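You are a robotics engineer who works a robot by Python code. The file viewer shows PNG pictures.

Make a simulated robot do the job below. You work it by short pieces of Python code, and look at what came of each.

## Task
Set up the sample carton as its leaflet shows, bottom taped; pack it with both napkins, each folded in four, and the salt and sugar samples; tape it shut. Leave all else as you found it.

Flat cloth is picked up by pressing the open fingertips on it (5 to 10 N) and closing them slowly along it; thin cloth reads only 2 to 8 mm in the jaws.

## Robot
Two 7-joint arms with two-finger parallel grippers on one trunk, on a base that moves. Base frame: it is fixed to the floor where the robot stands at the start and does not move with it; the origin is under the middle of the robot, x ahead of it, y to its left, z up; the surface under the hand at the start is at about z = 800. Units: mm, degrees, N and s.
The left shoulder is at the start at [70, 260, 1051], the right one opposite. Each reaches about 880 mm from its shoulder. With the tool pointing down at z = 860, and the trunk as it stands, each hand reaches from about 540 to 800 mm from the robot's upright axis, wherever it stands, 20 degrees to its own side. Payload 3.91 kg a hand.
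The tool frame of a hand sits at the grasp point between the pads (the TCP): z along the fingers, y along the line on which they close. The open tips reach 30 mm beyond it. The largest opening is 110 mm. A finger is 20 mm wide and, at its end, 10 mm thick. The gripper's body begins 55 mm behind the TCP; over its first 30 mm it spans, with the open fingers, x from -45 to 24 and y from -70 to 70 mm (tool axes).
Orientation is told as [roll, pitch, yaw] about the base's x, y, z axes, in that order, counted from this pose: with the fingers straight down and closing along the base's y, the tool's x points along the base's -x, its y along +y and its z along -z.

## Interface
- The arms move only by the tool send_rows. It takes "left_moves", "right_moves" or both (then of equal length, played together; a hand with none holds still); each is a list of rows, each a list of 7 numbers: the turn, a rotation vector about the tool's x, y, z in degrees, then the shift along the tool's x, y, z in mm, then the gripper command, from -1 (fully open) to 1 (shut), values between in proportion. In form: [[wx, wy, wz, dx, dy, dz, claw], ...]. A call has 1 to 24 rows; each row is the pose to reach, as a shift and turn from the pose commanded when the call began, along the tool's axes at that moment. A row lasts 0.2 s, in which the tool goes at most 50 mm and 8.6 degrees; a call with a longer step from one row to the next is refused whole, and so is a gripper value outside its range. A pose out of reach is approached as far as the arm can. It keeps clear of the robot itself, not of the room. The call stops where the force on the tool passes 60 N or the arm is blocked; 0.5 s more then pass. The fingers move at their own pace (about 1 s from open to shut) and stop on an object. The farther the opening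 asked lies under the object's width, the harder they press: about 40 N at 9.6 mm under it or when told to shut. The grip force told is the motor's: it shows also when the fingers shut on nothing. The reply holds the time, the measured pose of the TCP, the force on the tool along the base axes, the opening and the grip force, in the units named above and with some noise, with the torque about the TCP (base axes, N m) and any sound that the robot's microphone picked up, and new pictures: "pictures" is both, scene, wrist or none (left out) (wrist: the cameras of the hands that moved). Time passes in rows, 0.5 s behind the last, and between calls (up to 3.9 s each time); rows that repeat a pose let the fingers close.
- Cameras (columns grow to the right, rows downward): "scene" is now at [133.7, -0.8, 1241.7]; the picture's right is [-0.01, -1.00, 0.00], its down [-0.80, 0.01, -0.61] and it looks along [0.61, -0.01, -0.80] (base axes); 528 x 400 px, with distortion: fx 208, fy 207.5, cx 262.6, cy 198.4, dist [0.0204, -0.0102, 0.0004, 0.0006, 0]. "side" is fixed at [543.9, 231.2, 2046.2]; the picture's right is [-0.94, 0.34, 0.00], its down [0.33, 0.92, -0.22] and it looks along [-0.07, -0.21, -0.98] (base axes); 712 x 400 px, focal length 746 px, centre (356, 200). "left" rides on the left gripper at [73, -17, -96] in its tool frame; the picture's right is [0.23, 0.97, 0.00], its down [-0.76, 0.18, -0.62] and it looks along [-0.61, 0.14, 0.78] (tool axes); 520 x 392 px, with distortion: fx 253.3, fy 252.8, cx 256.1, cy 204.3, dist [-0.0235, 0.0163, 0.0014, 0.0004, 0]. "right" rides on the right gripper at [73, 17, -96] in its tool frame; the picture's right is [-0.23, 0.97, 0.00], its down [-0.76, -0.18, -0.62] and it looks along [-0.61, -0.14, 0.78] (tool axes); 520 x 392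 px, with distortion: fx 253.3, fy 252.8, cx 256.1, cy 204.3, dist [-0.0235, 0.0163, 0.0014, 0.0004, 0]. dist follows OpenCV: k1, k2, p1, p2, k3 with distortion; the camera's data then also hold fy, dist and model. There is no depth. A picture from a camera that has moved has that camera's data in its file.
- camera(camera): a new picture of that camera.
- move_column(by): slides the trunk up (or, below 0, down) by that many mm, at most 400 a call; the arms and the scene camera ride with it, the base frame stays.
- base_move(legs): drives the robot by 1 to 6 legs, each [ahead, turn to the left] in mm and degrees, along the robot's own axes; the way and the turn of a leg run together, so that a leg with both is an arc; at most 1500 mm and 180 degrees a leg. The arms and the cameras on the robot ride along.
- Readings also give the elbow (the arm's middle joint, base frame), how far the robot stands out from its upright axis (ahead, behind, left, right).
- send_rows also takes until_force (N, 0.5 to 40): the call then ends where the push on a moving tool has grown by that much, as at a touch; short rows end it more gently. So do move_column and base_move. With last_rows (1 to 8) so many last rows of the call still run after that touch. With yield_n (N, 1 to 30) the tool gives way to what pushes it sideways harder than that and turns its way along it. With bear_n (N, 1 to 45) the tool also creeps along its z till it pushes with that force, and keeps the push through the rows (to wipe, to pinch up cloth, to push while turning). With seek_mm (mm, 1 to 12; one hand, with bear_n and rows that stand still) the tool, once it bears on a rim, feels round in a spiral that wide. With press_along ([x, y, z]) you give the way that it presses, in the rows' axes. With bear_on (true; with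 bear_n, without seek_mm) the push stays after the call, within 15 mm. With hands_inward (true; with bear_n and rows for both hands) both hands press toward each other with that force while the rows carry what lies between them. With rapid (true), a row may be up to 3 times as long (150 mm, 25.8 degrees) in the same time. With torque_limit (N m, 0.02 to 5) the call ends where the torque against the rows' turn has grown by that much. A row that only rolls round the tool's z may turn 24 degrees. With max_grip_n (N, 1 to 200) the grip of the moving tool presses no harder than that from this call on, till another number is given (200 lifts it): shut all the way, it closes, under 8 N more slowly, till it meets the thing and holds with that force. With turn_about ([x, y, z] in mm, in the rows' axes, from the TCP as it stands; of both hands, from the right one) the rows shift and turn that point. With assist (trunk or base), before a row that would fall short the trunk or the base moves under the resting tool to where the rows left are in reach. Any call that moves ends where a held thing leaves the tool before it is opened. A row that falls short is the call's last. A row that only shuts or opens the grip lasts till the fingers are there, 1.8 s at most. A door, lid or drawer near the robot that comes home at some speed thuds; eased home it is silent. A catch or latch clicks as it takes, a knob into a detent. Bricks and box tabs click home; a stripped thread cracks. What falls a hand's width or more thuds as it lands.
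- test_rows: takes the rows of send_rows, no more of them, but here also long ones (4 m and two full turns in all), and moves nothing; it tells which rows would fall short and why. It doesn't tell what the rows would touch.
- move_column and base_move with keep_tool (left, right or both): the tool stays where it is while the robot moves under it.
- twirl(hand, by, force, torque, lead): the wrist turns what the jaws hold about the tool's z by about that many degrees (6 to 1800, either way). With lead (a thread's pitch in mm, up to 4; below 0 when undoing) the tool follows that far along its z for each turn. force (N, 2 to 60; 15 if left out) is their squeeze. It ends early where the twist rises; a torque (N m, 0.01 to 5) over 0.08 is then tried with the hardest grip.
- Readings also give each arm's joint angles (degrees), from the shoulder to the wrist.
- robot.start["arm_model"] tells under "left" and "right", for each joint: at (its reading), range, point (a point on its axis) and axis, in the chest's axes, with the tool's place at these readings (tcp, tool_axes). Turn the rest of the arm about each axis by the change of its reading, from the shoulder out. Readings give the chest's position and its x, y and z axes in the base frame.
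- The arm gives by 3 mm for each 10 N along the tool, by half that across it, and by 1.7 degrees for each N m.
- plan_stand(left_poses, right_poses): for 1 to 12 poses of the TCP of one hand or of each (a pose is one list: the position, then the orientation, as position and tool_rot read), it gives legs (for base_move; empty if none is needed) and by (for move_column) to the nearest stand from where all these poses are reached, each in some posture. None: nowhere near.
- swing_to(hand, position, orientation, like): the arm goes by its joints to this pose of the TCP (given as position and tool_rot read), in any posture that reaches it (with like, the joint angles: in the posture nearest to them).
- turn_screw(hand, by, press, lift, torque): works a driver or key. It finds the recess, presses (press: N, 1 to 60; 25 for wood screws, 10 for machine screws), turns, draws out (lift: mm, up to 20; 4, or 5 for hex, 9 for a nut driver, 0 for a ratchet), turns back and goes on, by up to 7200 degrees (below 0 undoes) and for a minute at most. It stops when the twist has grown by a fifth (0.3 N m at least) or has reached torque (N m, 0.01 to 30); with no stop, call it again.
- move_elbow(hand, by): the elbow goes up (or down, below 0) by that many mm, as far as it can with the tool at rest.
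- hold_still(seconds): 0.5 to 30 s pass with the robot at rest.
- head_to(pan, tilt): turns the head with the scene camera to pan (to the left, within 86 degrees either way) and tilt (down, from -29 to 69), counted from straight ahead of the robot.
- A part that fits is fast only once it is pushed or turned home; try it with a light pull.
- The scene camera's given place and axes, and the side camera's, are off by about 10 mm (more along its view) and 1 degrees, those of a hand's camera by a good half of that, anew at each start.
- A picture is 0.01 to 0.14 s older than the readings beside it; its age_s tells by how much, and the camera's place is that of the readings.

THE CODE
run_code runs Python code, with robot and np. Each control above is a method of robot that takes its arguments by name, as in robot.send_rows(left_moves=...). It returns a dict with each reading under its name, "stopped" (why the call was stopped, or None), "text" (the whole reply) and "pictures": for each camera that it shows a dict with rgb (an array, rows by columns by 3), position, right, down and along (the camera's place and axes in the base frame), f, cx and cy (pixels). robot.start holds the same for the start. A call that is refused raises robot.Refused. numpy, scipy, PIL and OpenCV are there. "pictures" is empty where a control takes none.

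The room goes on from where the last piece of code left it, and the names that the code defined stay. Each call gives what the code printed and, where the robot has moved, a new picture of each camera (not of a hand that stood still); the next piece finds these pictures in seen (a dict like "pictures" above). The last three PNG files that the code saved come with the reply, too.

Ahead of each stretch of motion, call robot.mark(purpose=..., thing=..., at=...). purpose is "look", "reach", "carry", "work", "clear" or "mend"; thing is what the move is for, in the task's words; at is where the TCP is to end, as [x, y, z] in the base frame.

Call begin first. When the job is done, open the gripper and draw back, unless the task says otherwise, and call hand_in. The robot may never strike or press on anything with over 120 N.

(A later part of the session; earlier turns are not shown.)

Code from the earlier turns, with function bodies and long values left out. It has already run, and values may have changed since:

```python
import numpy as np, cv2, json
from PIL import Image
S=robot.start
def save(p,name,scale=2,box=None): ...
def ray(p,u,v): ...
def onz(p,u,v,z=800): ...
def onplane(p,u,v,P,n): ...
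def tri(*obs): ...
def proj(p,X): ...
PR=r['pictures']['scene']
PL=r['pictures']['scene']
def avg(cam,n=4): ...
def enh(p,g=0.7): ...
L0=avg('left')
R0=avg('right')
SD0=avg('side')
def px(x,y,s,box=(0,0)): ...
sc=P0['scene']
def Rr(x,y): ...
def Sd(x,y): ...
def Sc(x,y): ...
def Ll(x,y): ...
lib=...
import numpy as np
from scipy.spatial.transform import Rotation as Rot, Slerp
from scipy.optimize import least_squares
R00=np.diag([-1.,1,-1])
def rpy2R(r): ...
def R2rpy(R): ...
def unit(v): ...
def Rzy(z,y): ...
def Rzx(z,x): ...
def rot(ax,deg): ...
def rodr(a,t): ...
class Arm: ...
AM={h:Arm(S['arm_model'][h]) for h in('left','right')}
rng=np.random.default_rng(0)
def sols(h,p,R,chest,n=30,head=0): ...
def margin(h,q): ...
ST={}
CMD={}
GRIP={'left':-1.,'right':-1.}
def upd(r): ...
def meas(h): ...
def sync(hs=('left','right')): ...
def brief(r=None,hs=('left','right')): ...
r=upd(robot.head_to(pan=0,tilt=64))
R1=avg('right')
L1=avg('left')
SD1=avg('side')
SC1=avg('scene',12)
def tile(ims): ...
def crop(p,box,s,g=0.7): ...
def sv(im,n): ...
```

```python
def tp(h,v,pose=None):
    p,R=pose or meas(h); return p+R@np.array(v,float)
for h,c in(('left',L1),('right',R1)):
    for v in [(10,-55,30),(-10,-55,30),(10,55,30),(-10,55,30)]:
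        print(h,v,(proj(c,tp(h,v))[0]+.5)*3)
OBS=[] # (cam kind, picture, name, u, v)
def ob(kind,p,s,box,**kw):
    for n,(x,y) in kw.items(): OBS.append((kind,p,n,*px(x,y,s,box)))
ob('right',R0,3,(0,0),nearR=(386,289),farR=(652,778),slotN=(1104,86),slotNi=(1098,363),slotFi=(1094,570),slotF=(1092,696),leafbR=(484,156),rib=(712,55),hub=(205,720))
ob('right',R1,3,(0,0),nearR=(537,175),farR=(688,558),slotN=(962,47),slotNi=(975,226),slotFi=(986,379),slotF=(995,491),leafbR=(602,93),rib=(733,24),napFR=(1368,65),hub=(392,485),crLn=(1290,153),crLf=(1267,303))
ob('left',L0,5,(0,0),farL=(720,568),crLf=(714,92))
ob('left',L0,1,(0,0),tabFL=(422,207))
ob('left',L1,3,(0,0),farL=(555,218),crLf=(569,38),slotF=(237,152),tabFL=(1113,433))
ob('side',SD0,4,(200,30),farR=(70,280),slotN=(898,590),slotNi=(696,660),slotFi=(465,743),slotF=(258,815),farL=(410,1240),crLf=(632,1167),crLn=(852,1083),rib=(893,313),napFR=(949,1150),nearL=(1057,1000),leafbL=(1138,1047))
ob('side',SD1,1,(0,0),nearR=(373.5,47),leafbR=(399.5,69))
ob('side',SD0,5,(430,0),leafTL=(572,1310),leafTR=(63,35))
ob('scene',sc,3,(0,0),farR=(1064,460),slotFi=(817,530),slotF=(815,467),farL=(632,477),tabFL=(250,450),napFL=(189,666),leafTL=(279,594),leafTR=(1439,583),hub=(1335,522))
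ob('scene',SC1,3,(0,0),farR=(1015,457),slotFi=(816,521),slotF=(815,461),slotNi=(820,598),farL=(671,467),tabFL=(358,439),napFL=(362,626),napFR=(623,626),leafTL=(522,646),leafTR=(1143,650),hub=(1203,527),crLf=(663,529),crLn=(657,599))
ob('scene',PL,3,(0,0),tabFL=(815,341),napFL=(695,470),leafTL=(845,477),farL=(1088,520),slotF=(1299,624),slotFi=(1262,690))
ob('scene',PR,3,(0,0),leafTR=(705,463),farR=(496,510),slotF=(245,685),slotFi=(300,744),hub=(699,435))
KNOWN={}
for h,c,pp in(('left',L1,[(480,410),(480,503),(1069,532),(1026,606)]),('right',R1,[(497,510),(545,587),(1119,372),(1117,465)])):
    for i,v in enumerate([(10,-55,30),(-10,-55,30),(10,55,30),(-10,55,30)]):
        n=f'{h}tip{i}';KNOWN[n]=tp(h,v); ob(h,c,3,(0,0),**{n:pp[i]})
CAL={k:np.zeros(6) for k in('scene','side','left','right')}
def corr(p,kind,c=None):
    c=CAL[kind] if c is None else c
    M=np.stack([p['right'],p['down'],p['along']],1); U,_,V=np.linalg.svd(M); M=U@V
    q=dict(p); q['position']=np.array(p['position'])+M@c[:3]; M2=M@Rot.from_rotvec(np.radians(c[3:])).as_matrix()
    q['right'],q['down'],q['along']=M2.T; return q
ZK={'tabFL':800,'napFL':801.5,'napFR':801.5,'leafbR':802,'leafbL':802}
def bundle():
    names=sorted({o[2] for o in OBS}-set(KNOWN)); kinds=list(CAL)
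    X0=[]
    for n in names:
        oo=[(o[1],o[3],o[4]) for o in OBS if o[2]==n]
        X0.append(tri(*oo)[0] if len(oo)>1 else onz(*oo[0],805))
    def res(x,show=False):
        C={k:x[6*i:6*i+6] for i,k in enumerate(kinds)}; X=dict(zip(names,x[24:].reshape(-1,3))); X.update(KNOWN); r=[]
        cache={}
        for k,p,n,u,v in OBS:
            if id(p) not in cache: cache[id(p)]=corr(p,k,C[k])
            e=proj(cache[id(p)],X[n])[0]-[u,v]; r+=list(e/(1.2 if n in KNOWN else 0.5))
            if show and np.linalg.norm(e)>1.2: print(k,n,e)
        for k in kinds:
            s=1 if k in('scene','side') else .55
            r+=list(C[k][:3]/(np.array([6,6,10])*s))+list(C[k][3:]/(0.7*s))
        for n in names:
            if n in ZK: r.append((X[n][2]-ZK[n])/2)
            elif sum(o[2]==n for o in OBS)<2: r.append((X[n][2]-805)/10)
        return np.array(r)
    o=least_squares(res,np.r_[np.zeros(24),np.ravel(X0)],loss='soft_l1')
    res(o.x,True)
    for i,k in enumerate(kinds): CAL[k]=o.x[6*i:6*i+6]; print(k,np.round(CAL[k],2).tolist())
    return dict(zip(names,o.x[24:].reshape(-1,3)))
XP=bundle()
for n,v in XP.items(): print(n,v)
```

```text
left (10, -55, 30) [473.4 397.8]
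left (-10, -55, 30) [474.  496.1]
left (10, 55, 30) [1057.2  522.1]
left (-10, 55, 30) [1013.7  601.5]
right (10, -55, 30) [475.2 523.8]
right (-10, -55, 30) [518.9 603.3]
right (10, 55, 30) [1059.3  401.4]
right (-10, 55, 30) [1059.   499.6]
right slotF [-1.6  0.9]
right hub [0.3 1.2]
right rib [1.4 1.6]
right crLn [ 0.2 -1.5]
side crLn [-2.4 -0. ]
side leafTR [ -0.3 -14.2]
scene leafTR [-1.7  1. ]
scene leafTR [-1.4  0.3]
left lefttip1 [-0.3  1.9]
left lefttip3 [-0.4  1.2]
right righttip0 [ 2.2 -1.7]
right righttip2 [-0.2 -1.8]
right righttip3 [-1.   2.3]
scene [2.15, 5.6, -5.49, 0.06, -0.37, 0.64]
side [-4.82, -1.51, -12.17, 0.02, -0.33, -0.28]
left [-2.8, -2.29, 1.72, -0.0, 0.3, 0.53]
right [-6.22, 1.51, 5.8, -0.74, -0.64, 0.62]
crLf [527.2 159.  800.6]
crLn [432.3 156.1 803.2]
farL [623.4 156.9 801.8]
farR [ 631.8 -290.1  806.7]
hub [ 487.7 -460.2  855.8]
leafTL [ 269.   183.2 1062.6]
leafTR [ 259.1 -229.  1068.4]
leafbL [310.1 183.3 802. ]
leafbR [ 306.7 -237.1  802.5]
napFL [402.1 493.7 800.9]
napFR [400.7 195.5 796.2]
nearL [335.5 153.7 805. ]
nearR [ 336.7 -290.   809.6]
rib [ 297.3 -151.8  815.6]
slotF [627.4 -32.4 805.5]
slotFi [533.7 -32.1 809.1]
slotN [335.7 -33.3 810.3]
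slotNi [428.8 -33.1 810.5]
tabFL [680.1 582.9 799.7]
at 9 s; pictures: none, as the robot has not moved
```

```python
def g4(w): return float(np.clip(1-2*w/110.,-1,1))
def ang(Ra,Rb): return np.degrees(np.linalg.norm(Rot.from_matrix(Ra.T@Rb).as_rotvec()))
def slerp(Ra,Rb,t): return Ra@Rot.from_rotvec(t*Rot.from_matrix(Ra.T@Rb).as_rotvec()).as_matrix()
def dense(h,wps,smooth=0,start=None,n=40):
    """wps: list of (p,R,g) (None keeps). returns dense list; corners rounded by smooth (fraction)"""
    p,R=start or CMD[h]; g=GRIP[h]; W=[(np.array(p,float),R,g)]
    for w in wps:
        w=list(w)+[None]*(3-len(w))
        p=p if w[0] is None else np.array(w[0],float); R=R if w[1] is None else w[1]; g=g if w[2] is None else w[2]; W.append((p,R,g))
    out=[W[0]]
    for a,b in zip(W[:-1],W[1:]):
        for t in np.linspace(0,1,n+1)[1:]: out.append((a[0]+(b[0]-a[0])*t,slerp(a[1],b[1],t),a[2]+(b[2]-a[2])*t))
    if smooth:
        k=int(n*smooth); P=np.array([o[0] for o in out]); Q=P.copy()
        for j in range(1,len(W)-1):
            c=j*n
            for i in range(-k,k+1):
                t=(i+k)/(2*k); Q[c+i]=(1-t)**2*P[c-k]+2*t*(1-t)*P[c]+t*t*P[c+k]
        out=[(Q[i],o[1],o[2]) for i,o in enumerate(out)]
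    return out
def timed(D,v=35,w=7,ease=True,nmin=1):
    """D: dict hand-> dense list (same length) -> dict hand-> list of row poses"""
    N=len(next(iter(D.values()))); c=np.zeros(N)
    for i in range(1,N):
        c[i]=c[i-1]+1e-9+max(max(np.linalg.norm(d[i][0]-d[i-1][0])/v,ang(d[i][1],d[i-1][1])/w,abs(d[i][2]-d[i-1][2])/0.45) for d in D.values())
    T=c[-1]
    if ease and T>2.5:
        n=int(np.ceil(T+1.6)); st=np.ones(n); st[0]=st[-1]=.4; st[1]=st[-2]=.8
    else: n=max(nmin,int(np.ceil(T))); st=np.ones(n)
    s=np.cumsum(st)/st.sum()*T; idx=np.interp(s,c,np.arange(N)); out={}
    for h,d in D.items():
        L=[]
        for x in idx:
            i=min(int(x),N-2);t=x-i;a,b=d[i],d[i+1]; L.append((a[0]+(b[0]-a[0])*t,slerp(a[1],b[1],t),a[2]+(b[2]-a[2])*t))
        out[h]=L
    return out
def torows(h,L,base=None):
    p0,R0=base or CMD[h]
    return [[*map(float,np.degrees(Rot.from_matrix(R0.T@R).as_rotvec())),*map(float,R0.T@(p-p0)),float(np.clip(g,-1,1))] for p,R,g in L]
def test(T):
    n=len(next(iter(T.values()))); ii=np.unique(np.linspace(0,n-1,min(n,24)).round().astype(int))
    r=robot.test_rows(**{h+'_moves':torows(h,[L[i] for i in ii]) for h,L in T.items()}); print('TEST',n,'rows:',r['text'][:900]); return r
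LOG=[]
def play(T,quiet=False,chunk=24,**kw):
    n=len(next(iter(T.values()))); k=int(np.ceil(n/chunk)); sz=int(np.ceil(n/k))
    for a in range(0,n,sz):
        sub={h:L[a:a+sz] for h,L in T.items()}
        r=upd(robot.send_rows(**{h+'_moves':torows(h,L) for h,L in sub.items()},**kw)); LOG.append(r['text'])
        extra=[l for l in r['text'].split('\n') if l.split(':')[0] not in S and not l.startswith('at ')]
        if extra: print('NOTE',extra)
        bad=False
        for h,L in sub.items():
            GRIP[h]=L[-1][2]; e=np.linalg.norm(meas(h)[0]-L[-1][0]); ea=ang(meas(h)[1],L[-1][1])
            if r['stopped'] or kw.get('bear_n') or kw.get('yield_n'): CMD[h]=meas(h)
            else:
                CMD[h]=(L[-1][0].copy(),L[-1][1].copy())
                if e>12 or ea>5: print('OFF',h,round(e,1),round(ea,1)); bad=True
        if r['stopped'] or bad: break
    if not quiet: brief(r,list(T))
    return r
def plan(left=None,right=None,v=35,w=7,smooth=.4,ease=True,nmin=1):
    W={h:x for h,x in(('left',left),('right',right)) if x is not None}
    return timed({h:dense(h,x,smooth) for h,x in W.items()},v,w,ease,nmin)
def hold(T,n=2): return {h:L+[L[-1]]*n for h,L in T.items()}
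def sim(T,chest=None,q=None,show=4,head=None):
    chest=np.array(ST['chest position']) if chest is None else np.array(chest,float)
    Rc=np.array(ST['chest axes']).T if head is None else rot([0,0,1],head); out={}
    for h,L in T.items():
        qq=np.array(ST[h+'_joint angles']) if q is None else q[h]; worst=0
        for i,(p,R,g) in enumerate(L):
            qq,e=AM[h].ik(Rc.T@(p-chest),Rc.T@R,qq); worst=max(worst,e)
            if show and (i%show==0 or i==len(L)-1):
                pts=AM[h].fk(qq)[2]@Rc.T+chest; print(h[0],i,round(e,1),qq.round().astype(int).tolist(),'el',pts[3].round(),'j5',pts[4].round(),'j6',pts[5].round())
        out[h]=qq; print(h,'worst',round(worst,1))
    return out
def cam(k,n=4): return corr(avg(k,n),k)
XC=481.
RL1=rpy2R([-45,0,0]); RR1=rpy2R([20,0,0])
print(RL1.round(2).tolist(),RR1.round(2).tolist())
lowL=RL1@np.array([0,10,30.]); padR=RR1@np.array([0,-55,30.])
pL=np.array([XC,190,835])-lowL; pR=np.array([XC,-322,835])-padR
T=plan(left=[([520,250,1030],rpy2R([-30,0,0]),0.5),(pL,RL1,1)],right=[([470,-270,1130],rpy2R([10,0,0])),(pR,RR1)])
print(pL,pR); test(T); sim(T)
```

```text
[[-1.0, 0.0, 0.0], [0.0, 0.71, -0.71], [0.0, -0.71, -0.71]] [[-1.0, 0.0, 0.0], [0.0, 0.94, 0.34], [0.0, 0.34, -0.94]]
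[481.  204.1 863.3] [ 481.  -280.6  882. ]
TEST 15 rows: right hand would fall short: row 4, 5, 6, 7, 8, 9, 10, 11, 12, 13, 14, 15 (row 4: joint 3, 7 at its end (1 is at the shoulder); short by 5.0 mm and 0.0 degrees; another posture of the arm reaches the last pose; with assist the robot looks for a place from which the rows are in reach)
l 0 0.0 [134, 25, -130, 87, -73, 41, 144] el [ 337.  401. 1511.] j5 [ 522.  261. 1484.] j6 [ 563.  288. 1424.]
l 4 0.0 [119, 42, -123, 102, -55, 28, 154] el [ 341.  492. 1412.] j5 [ 504.  332. 1358.] j6 [ 537.  325. 1288.]
l 8 0.0 [99, 48, -122, 104, -36, 19, 149] el [ 340.  526. 1309.] j5 [ 487.  374. 1209.] j6 [ 509.  344. 1141.]
l 12 0.0 [84, 47, -122, 99, -21, 17, 142] el [ 343.  520. 1233.] j5 [ 469.  380. 1095.] j6 [ 487.  340. 1031.]
l 14 0.2 [79, 46, -122, 97, -17, 18, 140] el [ 343.  515. 1210.] j5 [ 462.  380. 1061.] j6 [481. 338. 998.]
left worst 0.2
r 0 0.0 [129, 26, -90, 131, -77, 37, -161] el [ 343. -400. 1504.] j5 [ 322. -168. 1486.] j6 [ 366. -152. 1424.]
r 4 27.3 [148, 23, -144, 130, -36, 24, -169] el [ 278. -392. 1570.] j5 [ 379. -236. 1427.] j6 [ 414. -227. 1358.]
r 8 68.2 [130, 28, -144, 127, -41, 5, -169] el [ 347. -424. 1482.] j5 [ 419. -264. 1327.] j6 [ 434. -259. 1251.]
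r 12 94.6 [110, 26, -144, 120, -39, -11, -169] el [ 406. -411. 1373.] j5 [ 441. -257. 1201.] j6 [ 435. -252. 1123.]
r 14 104.3 [104, 25, -144, 116, -38, -14, -169] el [ 417. -404. 1339.] j5 [ 446. -254. 1162.] j6 [ 437. -249. 1085.]
right worst 104.3
at 9 s; pictures: scene, side
```

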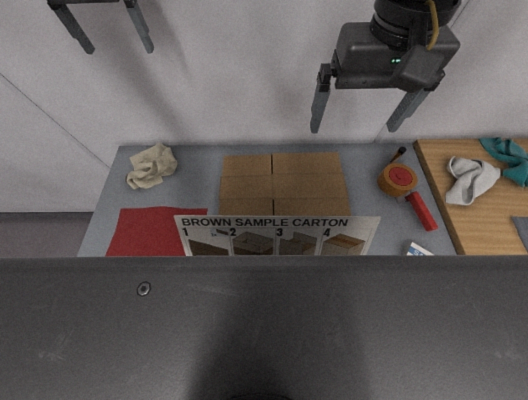

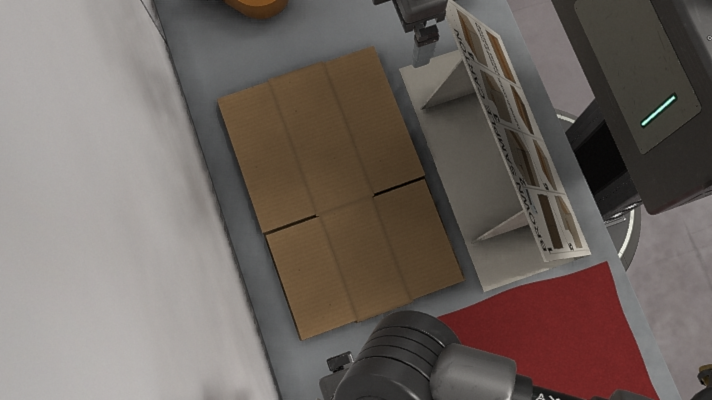

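```python
def ikn(h,p,R,q,it=25,gain=1.0):
    a=AM[h]; q,e=a.ik(p,R,q); mid=a.rng.mean(1); half=(a.rng[:,1]-a.rng[:,0])/2
    cost=lambda q: np.sum(((q-mid)/half)**8)
    step=6.
    for k in range(it):
        if e>1: break
        P,Rr,pts,axs=a.fk(q); J=np.vstack([np.cross(axs,P-pts).T,200*axs.T]); nv=np.linalg.svd(J)[2][-1]
        gr=8*((q-mid)/half)**7/half; d=-np.sign(nv@gr)*nv*step
        q2,e2=a.ik(p,R,q+d)
        if e2<1 and cost(q2)<cost(q): q,e=q2,e2
        else:
            step/=2
            if step<1: break
    return q,e
def simk(h,wps,q=None,start=None,chest=None,head=0,n=6,verbose=True):
    chest=np.array(ST['chest position']) if chest is None else np.array(chest,float); Rc=rot([0,0,1],head)
    q=np.array(ST[h+'_joint angles']) if q is None else q
    D=dense(h,wps,0,start,n); worst=0; mm=99
    for i,(p,R,g) in enumerate(D[1:],1):
        q,e=ikn(h,Rc.T@(p-chest),Rc.T@R,q,it=4); worst=max(worst,e); mm=min(mm,margin(h,q))
        if i%n==0:
            pts=AM[h].fk(q)[2]@Rc.T+chest
            if verbose: print(' ',h[0],i//n,'err',round(worst),'marg',round(mm),q.round().astype(int).tolist(),'el',pts[3].round(),'j5',pts[4].round(),'j6',pts[5].round())
            worst=0;mm=99
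    return q
FL=rot([0,0,1],180)
def side_hand(h,beta,flip,phi=0):
    s=1 if h=='left' else -1; b=np.radians(beta)
    z=np.array([np.sin(b),-s*np.cos(b),0]); x=np.array([-np.cos(b),-s*np.sin(b),0])
    R=rot([0,1,0],phi)@Rzx(z,x); return R@FL if flip else R
def side_pose(h,c,half,beta,flip,phi=0):
    s=1 if h=='left' else -1; R=side_hand(h,beta,flip,phi); b=np.radians(beta)
    return np.array(c,float)+[0,s*(half+10*np.sin(b)),0]-30*R[:,2],R
for flip in (0,1):
    print('left flip',flip); F=FL if flip else np.eye(3)
    simk('left',[([520,250,1030],rpy2R([-30,0,0])@rot([0,0,1],90*flip)),(pL,RL1@F),side_pose('left',[481,30,894],130,30,flip),side_pose('left',[490,30,1000],130,30,flip,45),side_pose('left',[470,30,945],130,30,flip,90)])
for sgn in (1,-1):
    print('right flip',sgn)
    simk('right',[([470,-270,1130],rpy2R([10,0,0])@rot([0,0,1],90*sgn)),(pR,RR1@FL),([481,-110,1000],rpy2R([45,0,0])@FL),side_pose('right',[481,30,894],130,30,1),side_pose('right',[490,30,1000],130,30,1,45),side_pose('right',[470,30,945],130,30,1,90)])
```

```text
left flip 0
  l 1 err 0 marg 13 [92, 51, -97, 103, -60, 18, 146] el [ 334.  533. 1286.] j5 [ 500.  370. 1265.] j6 [ 520.  345. 1195.]
  l 2 err 0 marg 25 [52, 48, -74, 94, -51, 11, 126] el [ 292.  522. 1118.] j5 [ 472.  384. 1060.] j6 [481. 339. 998.]
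  l 3 err 0 marg 36 [-1, 31, -12, 96, -42, 22, 111] el [ 97. 452. 954.] j5 [326. 412. 922.] j6 [371. 356. 894.]
  l 4 err 24 marg 3 [15, 26, 7, 111, -81, 0, 169] el [186. 428. 961.] j5 [ 389.  431. 1076.] j6 [ 417.  362. 1054.]
  l 5 err 98 marg 3 [51, 37, -58, 60, -81, 45, 169] el [ 328.  468. 1095.] j5 [ 553.  428. 1043.] j6 [543. 392. 975.]
left flip 1
  l 1 err 0 marg 15 [95, 50, -102, 103, -57, 19, 57] el [ 334.  533. 1298.] j5 [ 499.  370. 1265.] j6 [ 520.  345. 1195.]
  l 2 err 0 marg 29 [56, 49, -82, 94, -45, 13, -52] el [ 299.  525. 1134.] j5 [ 470.  382. 1061.] j6 [481. 338. 998.]
  l 3 err 0 marg 43 [11, 48, -49, 98, -3, 27, -53] el [ 143.  526. 1019.] j5 [318. 405. 922.] j6 [371. 356. 894.]
  l 4 err 0 marg 26 [29, 57, -42, 118, -34, 5, 8] el [ 199.  567. 1098.] j5 [ 380.  419. 1109.] j6 [ 412.  356. 1078.]
  l 5 err 0 marg 27 [54, 55, -72, 104, -42, 23, 45] el [ 271.  554. 1149.] j5 [ 449.  407. 1109.] j6 [ 470.  356. 1055.]
right flip 1
  r 1 err 0 marg 14 [124, 44, -118, 118, -65, 23, -106] el [ 320. -503. 1433.] j5 [ 441. -308. 1389.] j6 [ 470. -303. 1317.]
  r 2 err 0 marg 20 [76, 50, -99, 101, -57, 0, -42] el [ 327. -531. 1211.] j5 [ 480. -372. 1134.] j6 [ 481. -346. 1061.]
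  r 3 err 0 marg 29 [74, 44, -85, 111, -48, 7, -25] el [ 356. -498. 1204.] j5 [ 473. -296. 1191.] j6 [ 481. -244. 1134.]
  r 4 err 0 marg 32 [11, 41, -49, 100, -7, 19, -57] el [ 149. -491.  990.] j5 [ 322. -352.  916.] j6 [ 371. -296.  894.]
  r 5 err 0 marg 24 [33, 50, -46, 120, -35, -4, 9] el [ 230. -535. 1073.] j5 [ 389. -365. 1102.] j6 [ 412. -296. 1078.]
  r 6 err 0 marg 25 [54, 49, -72, 106, -41, 15, 49] el [ 297. -525. 1130.] j5 [ 454. -353. 1104.] j6 [ 470. -296. 1055.]
right flip -1
  r 1 err 259 marg 3 [124, -19, -144, 141, -66, -54, -169] el [ 375. -119. 1458.] j5 [ 300.  -77. 1241.] j6 [ 326. -128. 1188.]
  r 2 err 430 marg 3 [102, -20, -144, 141, -81, -52, -169] el [ 417. -114. 1328.] j5 [ 264.  -75. 1155.] j6 [ 285. -132. 1107.]
  r 3 err 413 marg 3 [114, -20, -144, 141, -81, -89, -169] el [ 400. -114. 1399.] j5 [ 286.  -75. 1198.] j6 [ 316. -132. 1156.]
  r 4 err 309 marg 3 [106, -20, -144, 136, -81, -74, -169] el [ 412. -114. 1355.] j5 [ 287.  -63. 1164.] j6 [ 312. -119. 1118.]
  r 5 err 259 marg 3 [106, -8, -144, 141, -81, -93, -169] el [ 434. -187. 1362.] j5 [ 306. -111. 1181.] j6 [ 320. -169. 1132.]
  r 6 err 167 marg 3 [92, -1, -144, 141, -81, -100, -169] el [ 449. -235. 1269.] j5 [ 291. -138. 1126.] j6 [ 284. -195. 1074.]
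at 9 s; pictures: none, as the robot has not moved
```

```python
RL1=rpy2R([-45,0,0])@FL; RR1=rpy2R([20,0,0])@FL
midL=([510,245,1040],rpy2R([-25,0,0])@rot([0,0,1],95),0.3); midR=([480,-285,1060],rpy2R([10,0,0])@rot([0,0,1],95))
T=plan(left=[midL,(pL,RL1,1)],right=[midR,(pR,RR1)],w=8)
test(T)
T1=plan(left=[midL],right=[midR],w=8)
robot.mark(purpose="reach",thing="sample carton",at=[float(x) for x in pR])
r=play(T1)
R2=avg('right');L2=avg('left');SC2=avg('scene');SD2=avg('side')
save(enh(R2),'a.png',3);save(enh(L2),'b.png',3)
```

```text
TEST 25 rows: left hand would fall short: row 24 (row 24: joint 5, 7 at its end (1 is at the shoulder); short by 3.0 mm and 156.0 degrees; another posture of the arm reaches the last pose; with assist the robot looks for a place from which the rows are in reach)
right hand would fall short: row 24 (row 24: joint 3, 7 at its end (1 is at the shoulder); short by 5.0 mm and 205.0 degrees; another posture of the arm reaches the last pose; with assist the robot looks for a place from which the rows are in reach)
NOTE ["left joints allow a turn about the tool's z of: [230.0, -110.0]", "right joints allow a turn about the tool's z of: [280.0, -60.0]"]
stopped: None | clock 12.2 {"left joints allow a turn about the tool's z of": [230.0, -110.0], "right joints allow a turn about the tool's z of": [280.0, -60.0]}
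L [509.6, 244.3, 1040.3] [2.3, -24.9, -95.4] F [-0.2, -0.2, 0.1] M [0.02, -0.02, 0.02] w 38.1 0.1 q [110, 46, -123, 108, -46, 19, 61] el [340.9, 513.0, 1363.0]
R [479.3, -285.5, 1059.6] [-0.9, 9.9, -95.4] F [0.1, 0.0, -0.2] M [-0.01, 0.01, -0.02] w 110.1 0.0 q [112, 46, -115, 115, -66, 14, -106] el [336.0, -515.0, 1373.0]
at 12 s; pictures: scene, right, left, side, a.png, b.png
```

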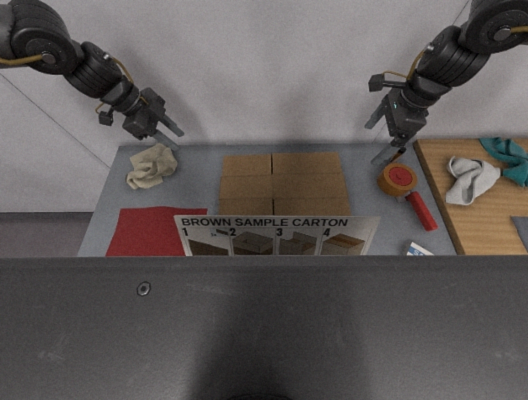

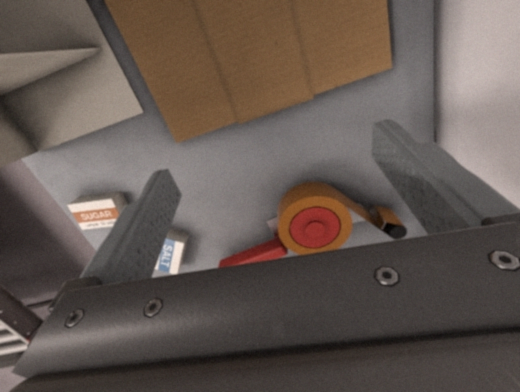

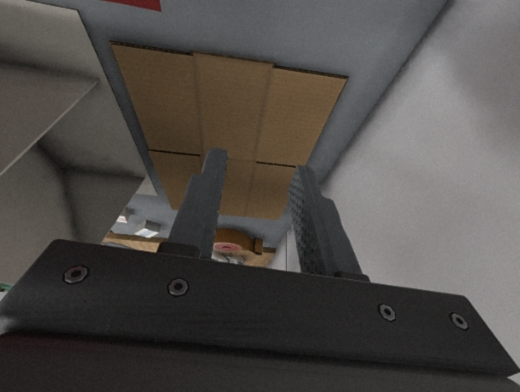

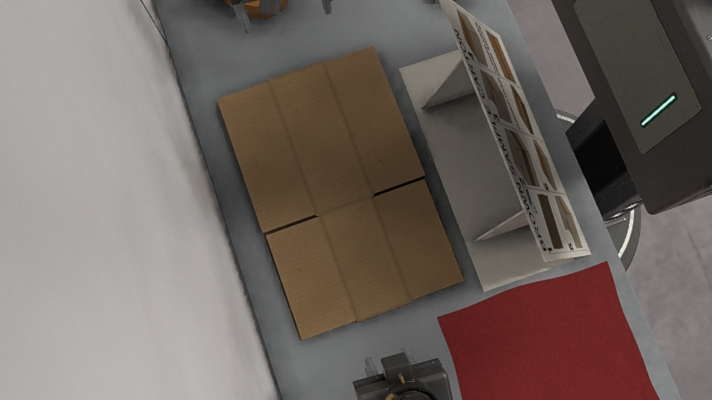

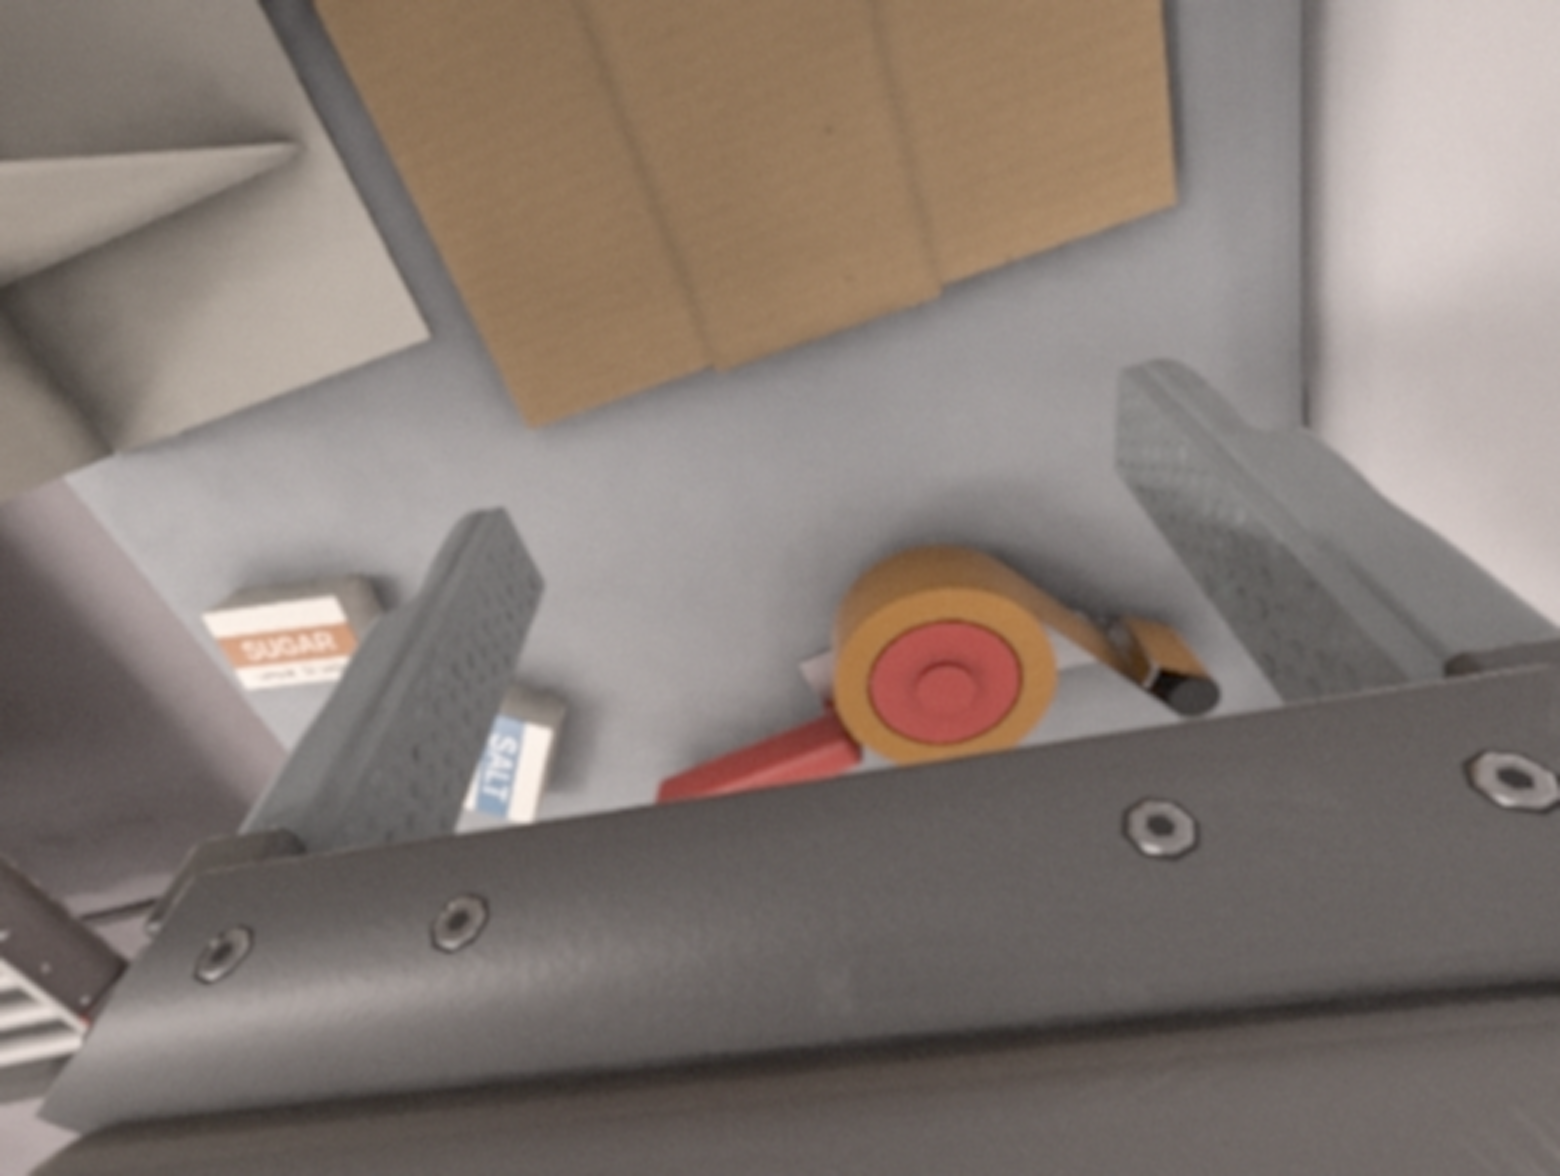

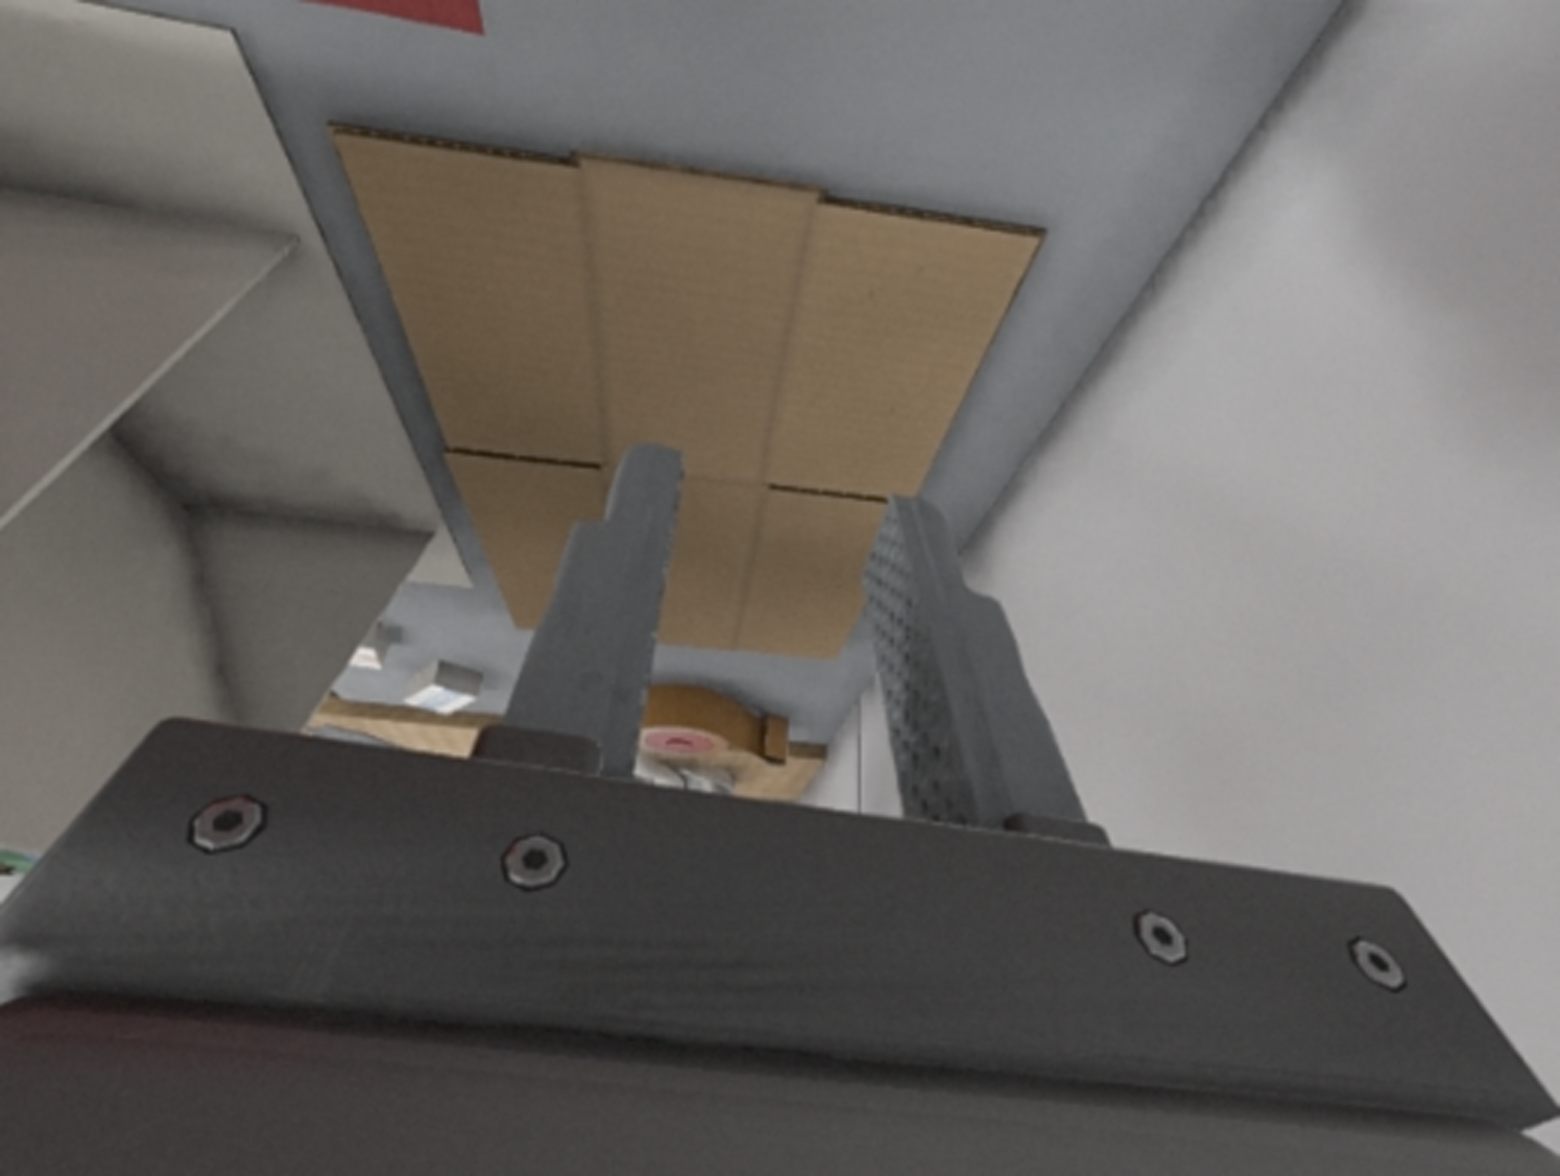

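```python
R2=avg('right',12)
sv(crop(R2,(255,170,425,270),10),'a.png')
ob('right',R2,3,(0,0),nearR=(536,429),farR=(1175,203),crRn=(719,371),crRf=(941,293),leafbR=(433,337),hub=(945,686),roller=(1193,693))
ob('left',L2,3,(0,0),nearL=(331,128),farL=(1045,235),crLn=(578,155),crLf=(822,193),slotN=(446,451),slotNi=(601,466),slotFi=(768,486),farR=(838,658),nearR=(515,627),leafbL=(232,29),napFR=(484,35),leafbR=(473,587))
ob('side',SD0,4,(200,30),crRf=(272,203),crRn=(492,126))
ob('scene',SC1,10,(370,138),roller=(325,117))
ob('scene',sc,8,(400,130),roller=(298,125))
ob('scene',PR,10,(205,115),roller=(110,132))
OBS[:]=[o for o in OBS if not(o[0]=='side' and o[2]=='leafTR') and o[2]!='rib']
XP=bundle()
for n,v in XP.items(): print(n,v)
```

```text
right slotF [-1.2  0.9]
right hub [0.9 1.3]
right crLn [ 0.1 -3.4]
scene slotF [ 1.2 -0.3]
left lefttip1 [0.5 1.9]
left lefttip3 [-0.3  1.5]
right righttip0 [ 0.9 -2.5]
right righttip2 [-1.6 -3.3]
right righttip3 [-2.1  0.9]
scene [3.09, 3.55, -5.53, -0.1, -0.46, 0.63]
side [0.06, 3.11, -3.14, 0.21, -0.52, 0.0]
left [-2.81, -2.1, 1.29, 0.09, 0.23, 0.37]
right [-5.62, 2.24, 5.98, -0.66, -0.63, 0.77]
crLf [526.9 158.5 803.8]
crLn [430.3 157.2 802.7]
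crRf [ 532.9 -291.   810.1]
crRn [ 431.3 -290.6  815.4]
farL [622.7 156.1 803.8]
farR [ 628.7 -287.8  809.5]
hub [ 489.3 -461.2  853.6]
leafTL [ 270.9  184.1 1062.3]
leafTR [ 264.7 -237.2 1062.7]
leafbL [312.6 182.5 801.8]
leafbR [ 307.1 -235.7  802. ]
napFL [402.2 494.3 801. ]
napFR [400.8 194.4 800.4]
nearL [336.1 153.8 804.4]
nearR [ 336.6 -288.4  810.3]
roller [ 602.7 -500.6  852.4]
slotF [625.9 -32.2 807.9]
slotFi [532.4 -31.9 811.4]
slotN [336.4 -32.7 812.6]
slotNi [428.9 -32.5 811.6]
tabFL [678.7 581.4 800.2]
at 12 s; pictures: a.png
```

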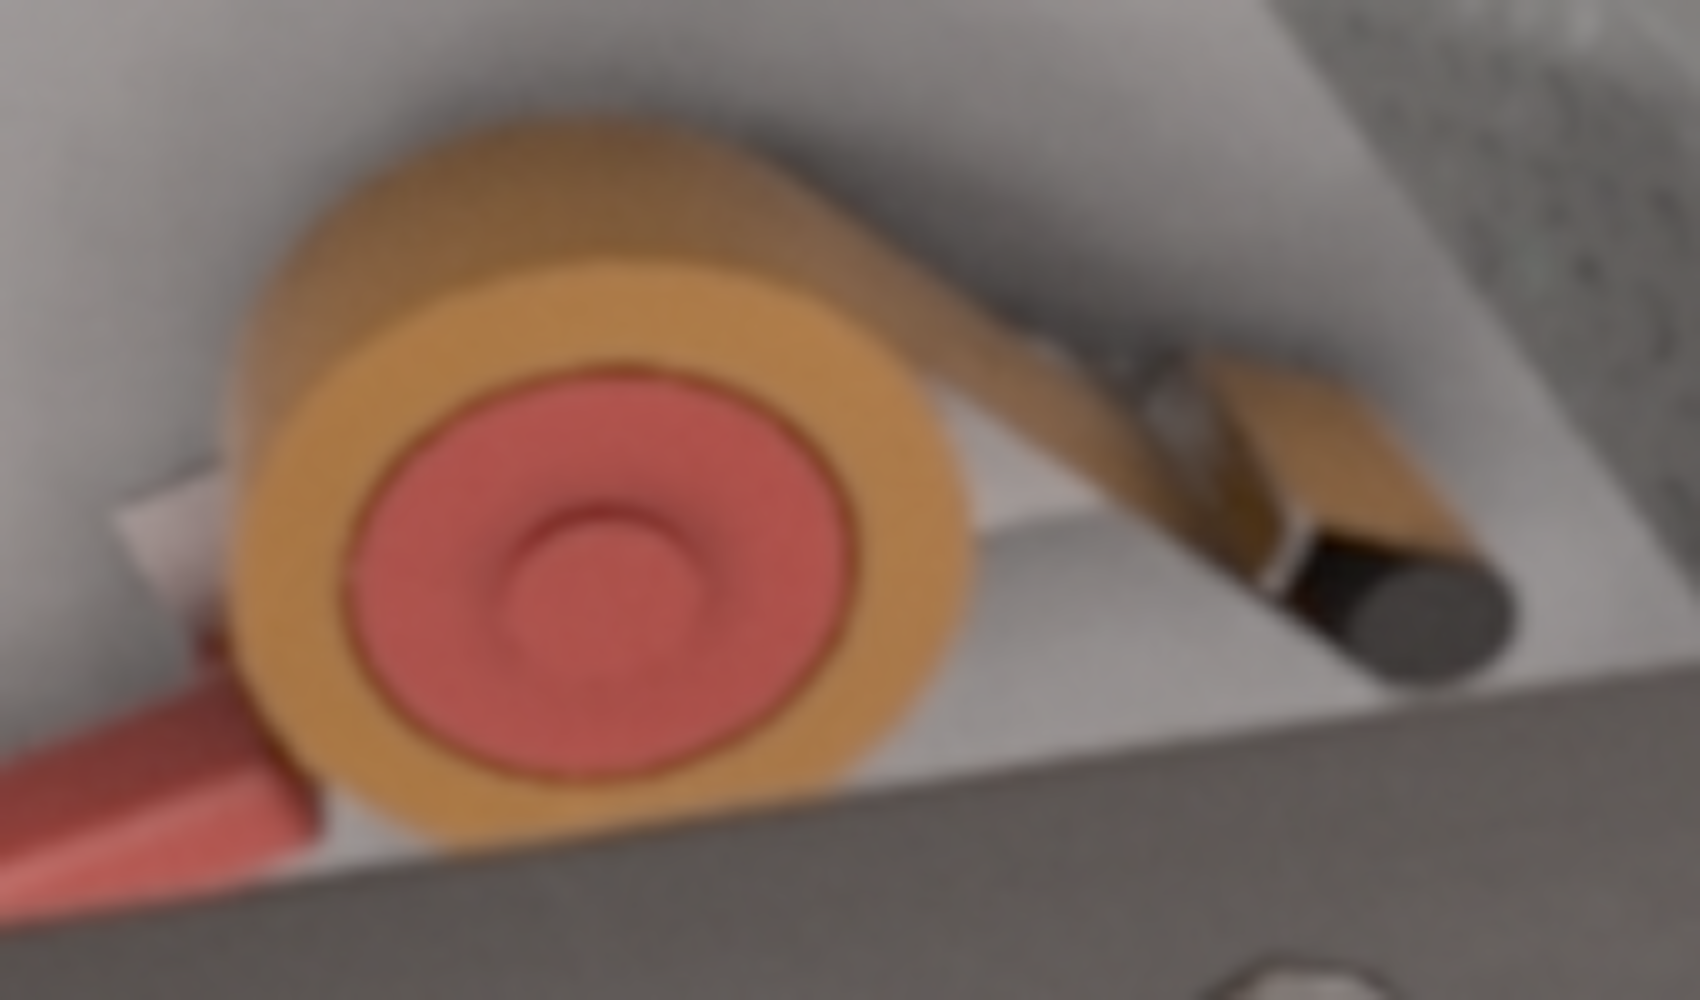

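```python
XC=480.
lowL=rpy2R([-45,0,0])@np.array([0,10,30.]); padR=rpy2R([20,0,0])@np.array([0,-55,30.])
pL=np.array([XC,172,818])-lowL; pR=np.array([XC,-308,822])-padR
T=plan(left=[(pL+[0,10,60],rpy2R([-43,0,0])@rot([0,0,1],170),1),(pL,RL1,1)],right=[(pR+[0,-5,60],rpy2R([19,0,0])@rot([0,0,1],170)),(pR,RR1)],w=8)
test(T)
robot.mark(purpose="reach",thing="sample carton",at=[float(x) for x in pR])
r=play(T)
def F(h): return np.array(ST[h+'_wrist_force'])
def creep(h,d,f=3,step=3,g=None,**kw):
    d=np.array(d,float); n=min(24,max(1,int(np.ceil(np.linalg.norm(d)/step)))); p,R=CMD[h]
    return play({h:[(p+d*(i+1)/n,R,GRIP[h] if g is None else g) for i in range(n)]},until_force=f,**kw)
R3=avg('right');L3=avg('left')
save(enh(R3),'a.png',2);save(enh(L3),'b.png',2)
```

```text
TEST 14 rows: every row is in reach
NOTE ["left joints allow a turn about the tool's z of: [140.0, -230.0]", "right joints allow a turn about the tool's z of: [220.0, -140.0]"]
stopped: None | clock 15.5 {"left joints allow a turn about the tool's z of": [140.0, -230.0], "right joints allow a turn about the tool's z of": [220.0, -140.0]}
L [479.8, 186.2, 846.7] [45.3, 0.1, 179.8] F [0.1, -0.2, 0.4] M [0.07, 0.01, 0.0] w 0.0 30.8 q [78, 43, -124, 95, -13, 17, -38] el [354.0, 499.0, 1201.0]
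R [479.6, -266.5, 868.7] [-19.8, -0.3, 180.0] F [0.2, -0.1, -0.1] M [-0.01, 0.02, 0.0] w 110.1 0.0 q [82, 47, -112, 101, -48, 2, -38] el [346.0, -516.0, 1230.0]
at 15 s; pictures: scene, right, left, side, a.png, b.png
```

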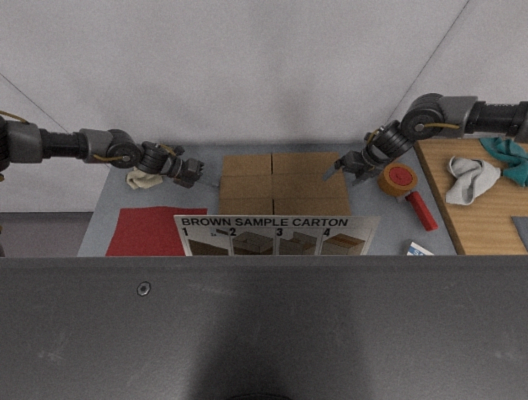

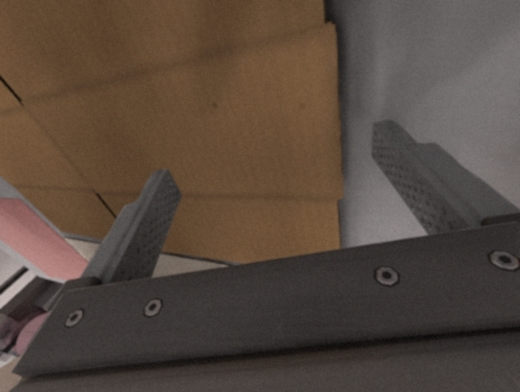

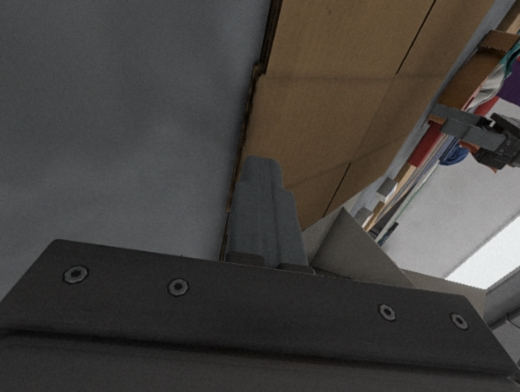

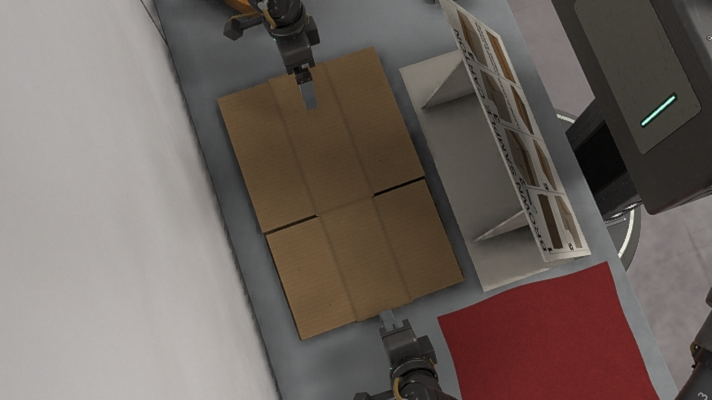

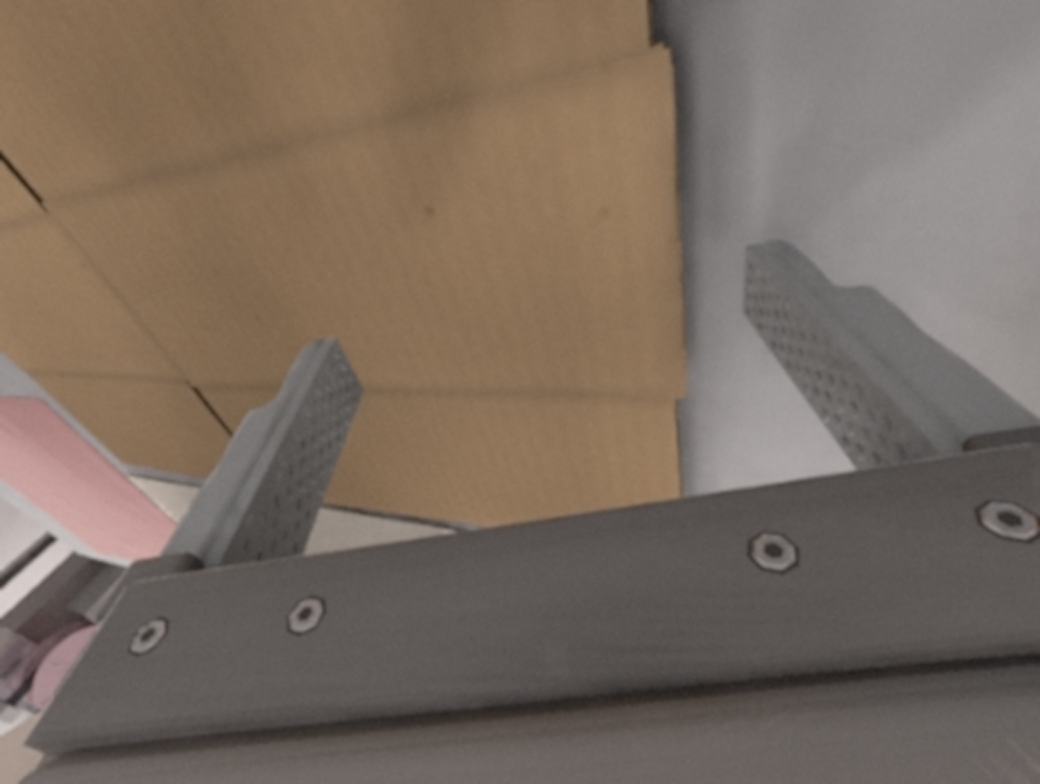

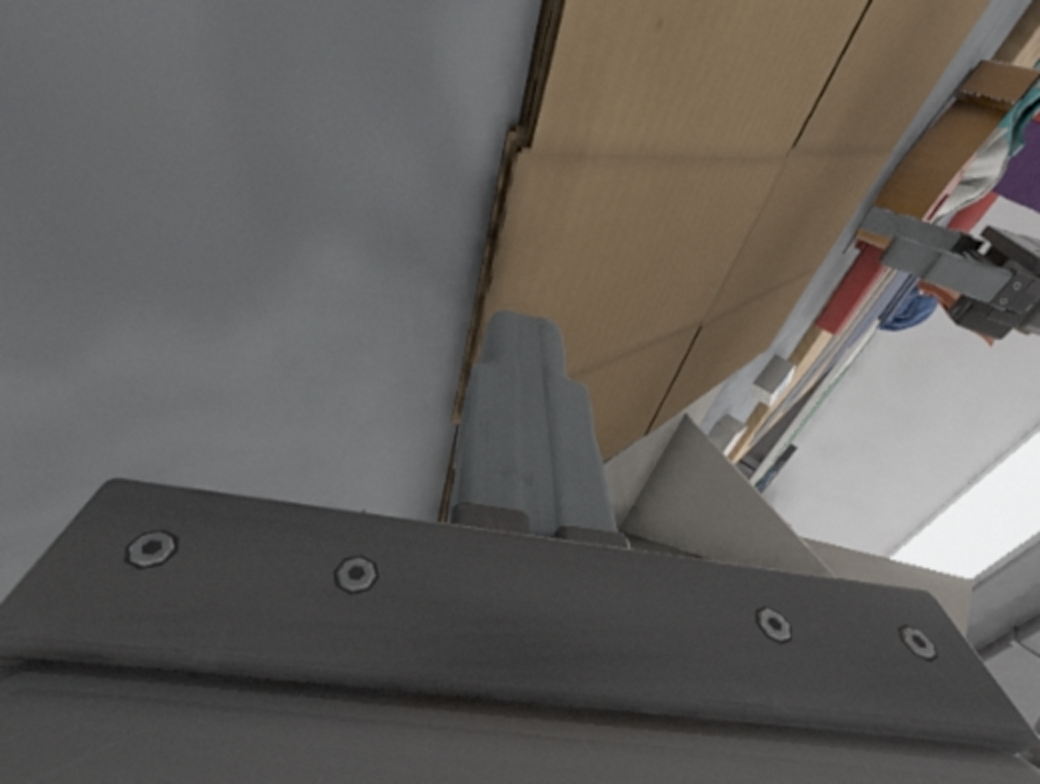

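```python
L3=avg('left',12); sv(crop(L3,(420,15,520,135),10),'a.png')
ob('right',R3,2,(0,0),crRf=(664,44),crRn=(686,398),slotFi=(42,205),slotNi=(193,386))
ob('left',L3,2,(0,0),crLf=(521,147),slotFi=(793,147),slotNi=(700,326))
XP=bundle()
for n in('crLf','crLn','crRf','crRn','slotFi','slotNi','hub','roller'): print(n,XP[n])
robot.mark(purpose="reach",thing="sample carton",at=[480,180,828])
r=creep('left',[0,-5,-30],f=2.5,step=3)
print('low point',meas('left')[0]+lowL)
robot.mark(purpose="reach",thing="sample carton",at=[480,-262,850])
r=creep('right',[0,6,-32],f=2.5,step=3)
print('pad edge',meas('right')[0]+padR)
```

```text
right slotF [-1.2  1. ]
right hub [0.9 1.8]
right farR [-1.2 -0.2]
right crLn [ 0.  -3.4]
scene slotF [ 1.2 -0.4]
left lefttip1 [0.9 1.5]
right righttip0 [ 0.5 -1.9]
right righttip2 [-2.9 -2.7]
right righttip3 [-3.3  1.3]
right slotFi [ 0.2 -1.3]
right slotNi [1.2 0. ]
scene [2.74, 2.86, -6.28, -0.12, -0.46, 0.61]
side [1.61, 4.2, -3.42, 0.25, -0.58, 0.01]
left [-2.89, -1.84, 0.96, 0.06, 0.21, 0.5]
right [-5.28, 1.9, 5.45, -0.72, -0.61, 0.83]
crLf [526.7 159.  805.3]
crLn [430.6 157.6 803.6]
crRf [ 533.  -289.9  814.4]
crRn [ 431.4 -290.9  814.4]
slotFi [532.  -31.2 812.9]
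slotNi [429.2 -31.7 812.3]
hub [ 489.7 -461.2  854. ]
roller [ 603.1 -500.3  853.2]
NOTE ["left joints allow a turn about the tool's z of: [140.0, -230.0]", "stopped in row 9 (left hand): the force on the tool changed by as much as was asked; the commanded pose now lies on the row's line, as far along as the tool got"]
stopped: stopped in row 9 (left hand): the force on the tool changed by as much as was asked; the commanded pose now lies on the row's line, as far along as the tool got | clock 17.7 {"left joints allow a turn about the tool's z of": [140.0, -230.0], 'stopped in row 9 (left hand)': "the force on the tool changed by as much as was asked; the commanded pose now lies on the row's line, as far along as the tool got"}
L [479.7, 183.6, 827.8] [45.2, 0.0, 179.9] F [-0.4, -0.5, 0.9] M [0.07, 0.03, 0.0] w 0.0 30.8 q [75, 42, -124, 92, -12, 17, -39] el [356.0, 492.0, 1187.0]
low point [479.7 169.5 799.5]
NOTE ["right joints allow a turn about the tool's z of: [220.0, -140.0]", "stopped in row 8 (right hand): the force on the tool changed by as much as was asked; the commanded pose now lies on the row's line, as far along as the tool got"]
stopped: stopped in row 8 (right hand): the force on the tool changed by as much as was asked; the commanded pose now lies on the row's line, as far along as the tool got | clock 19.8 {"right joints allow a turn about the tool's z of": [220.0, -140.0], 'stopped in row 8 (right hand)': "the force on the tool changed by as much as was asked; the commanded pose now lies on the row's line, as far along as the tool got"}
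R [479.9, -263.3, 850.7] [-19.7, -0.2, -180.0] F [0.2, -0.1, 0.3] M [-0.03, 0.01, 0.0] w 110.1 0.1 q [80, 45, -113, 99, -46, 1, -39] el [349.0, -510.0, 1218.0]
pad edge [ 479.9 -304.7  803.7]
at 20 s; pictures: scene, right, left, side, a.png
```

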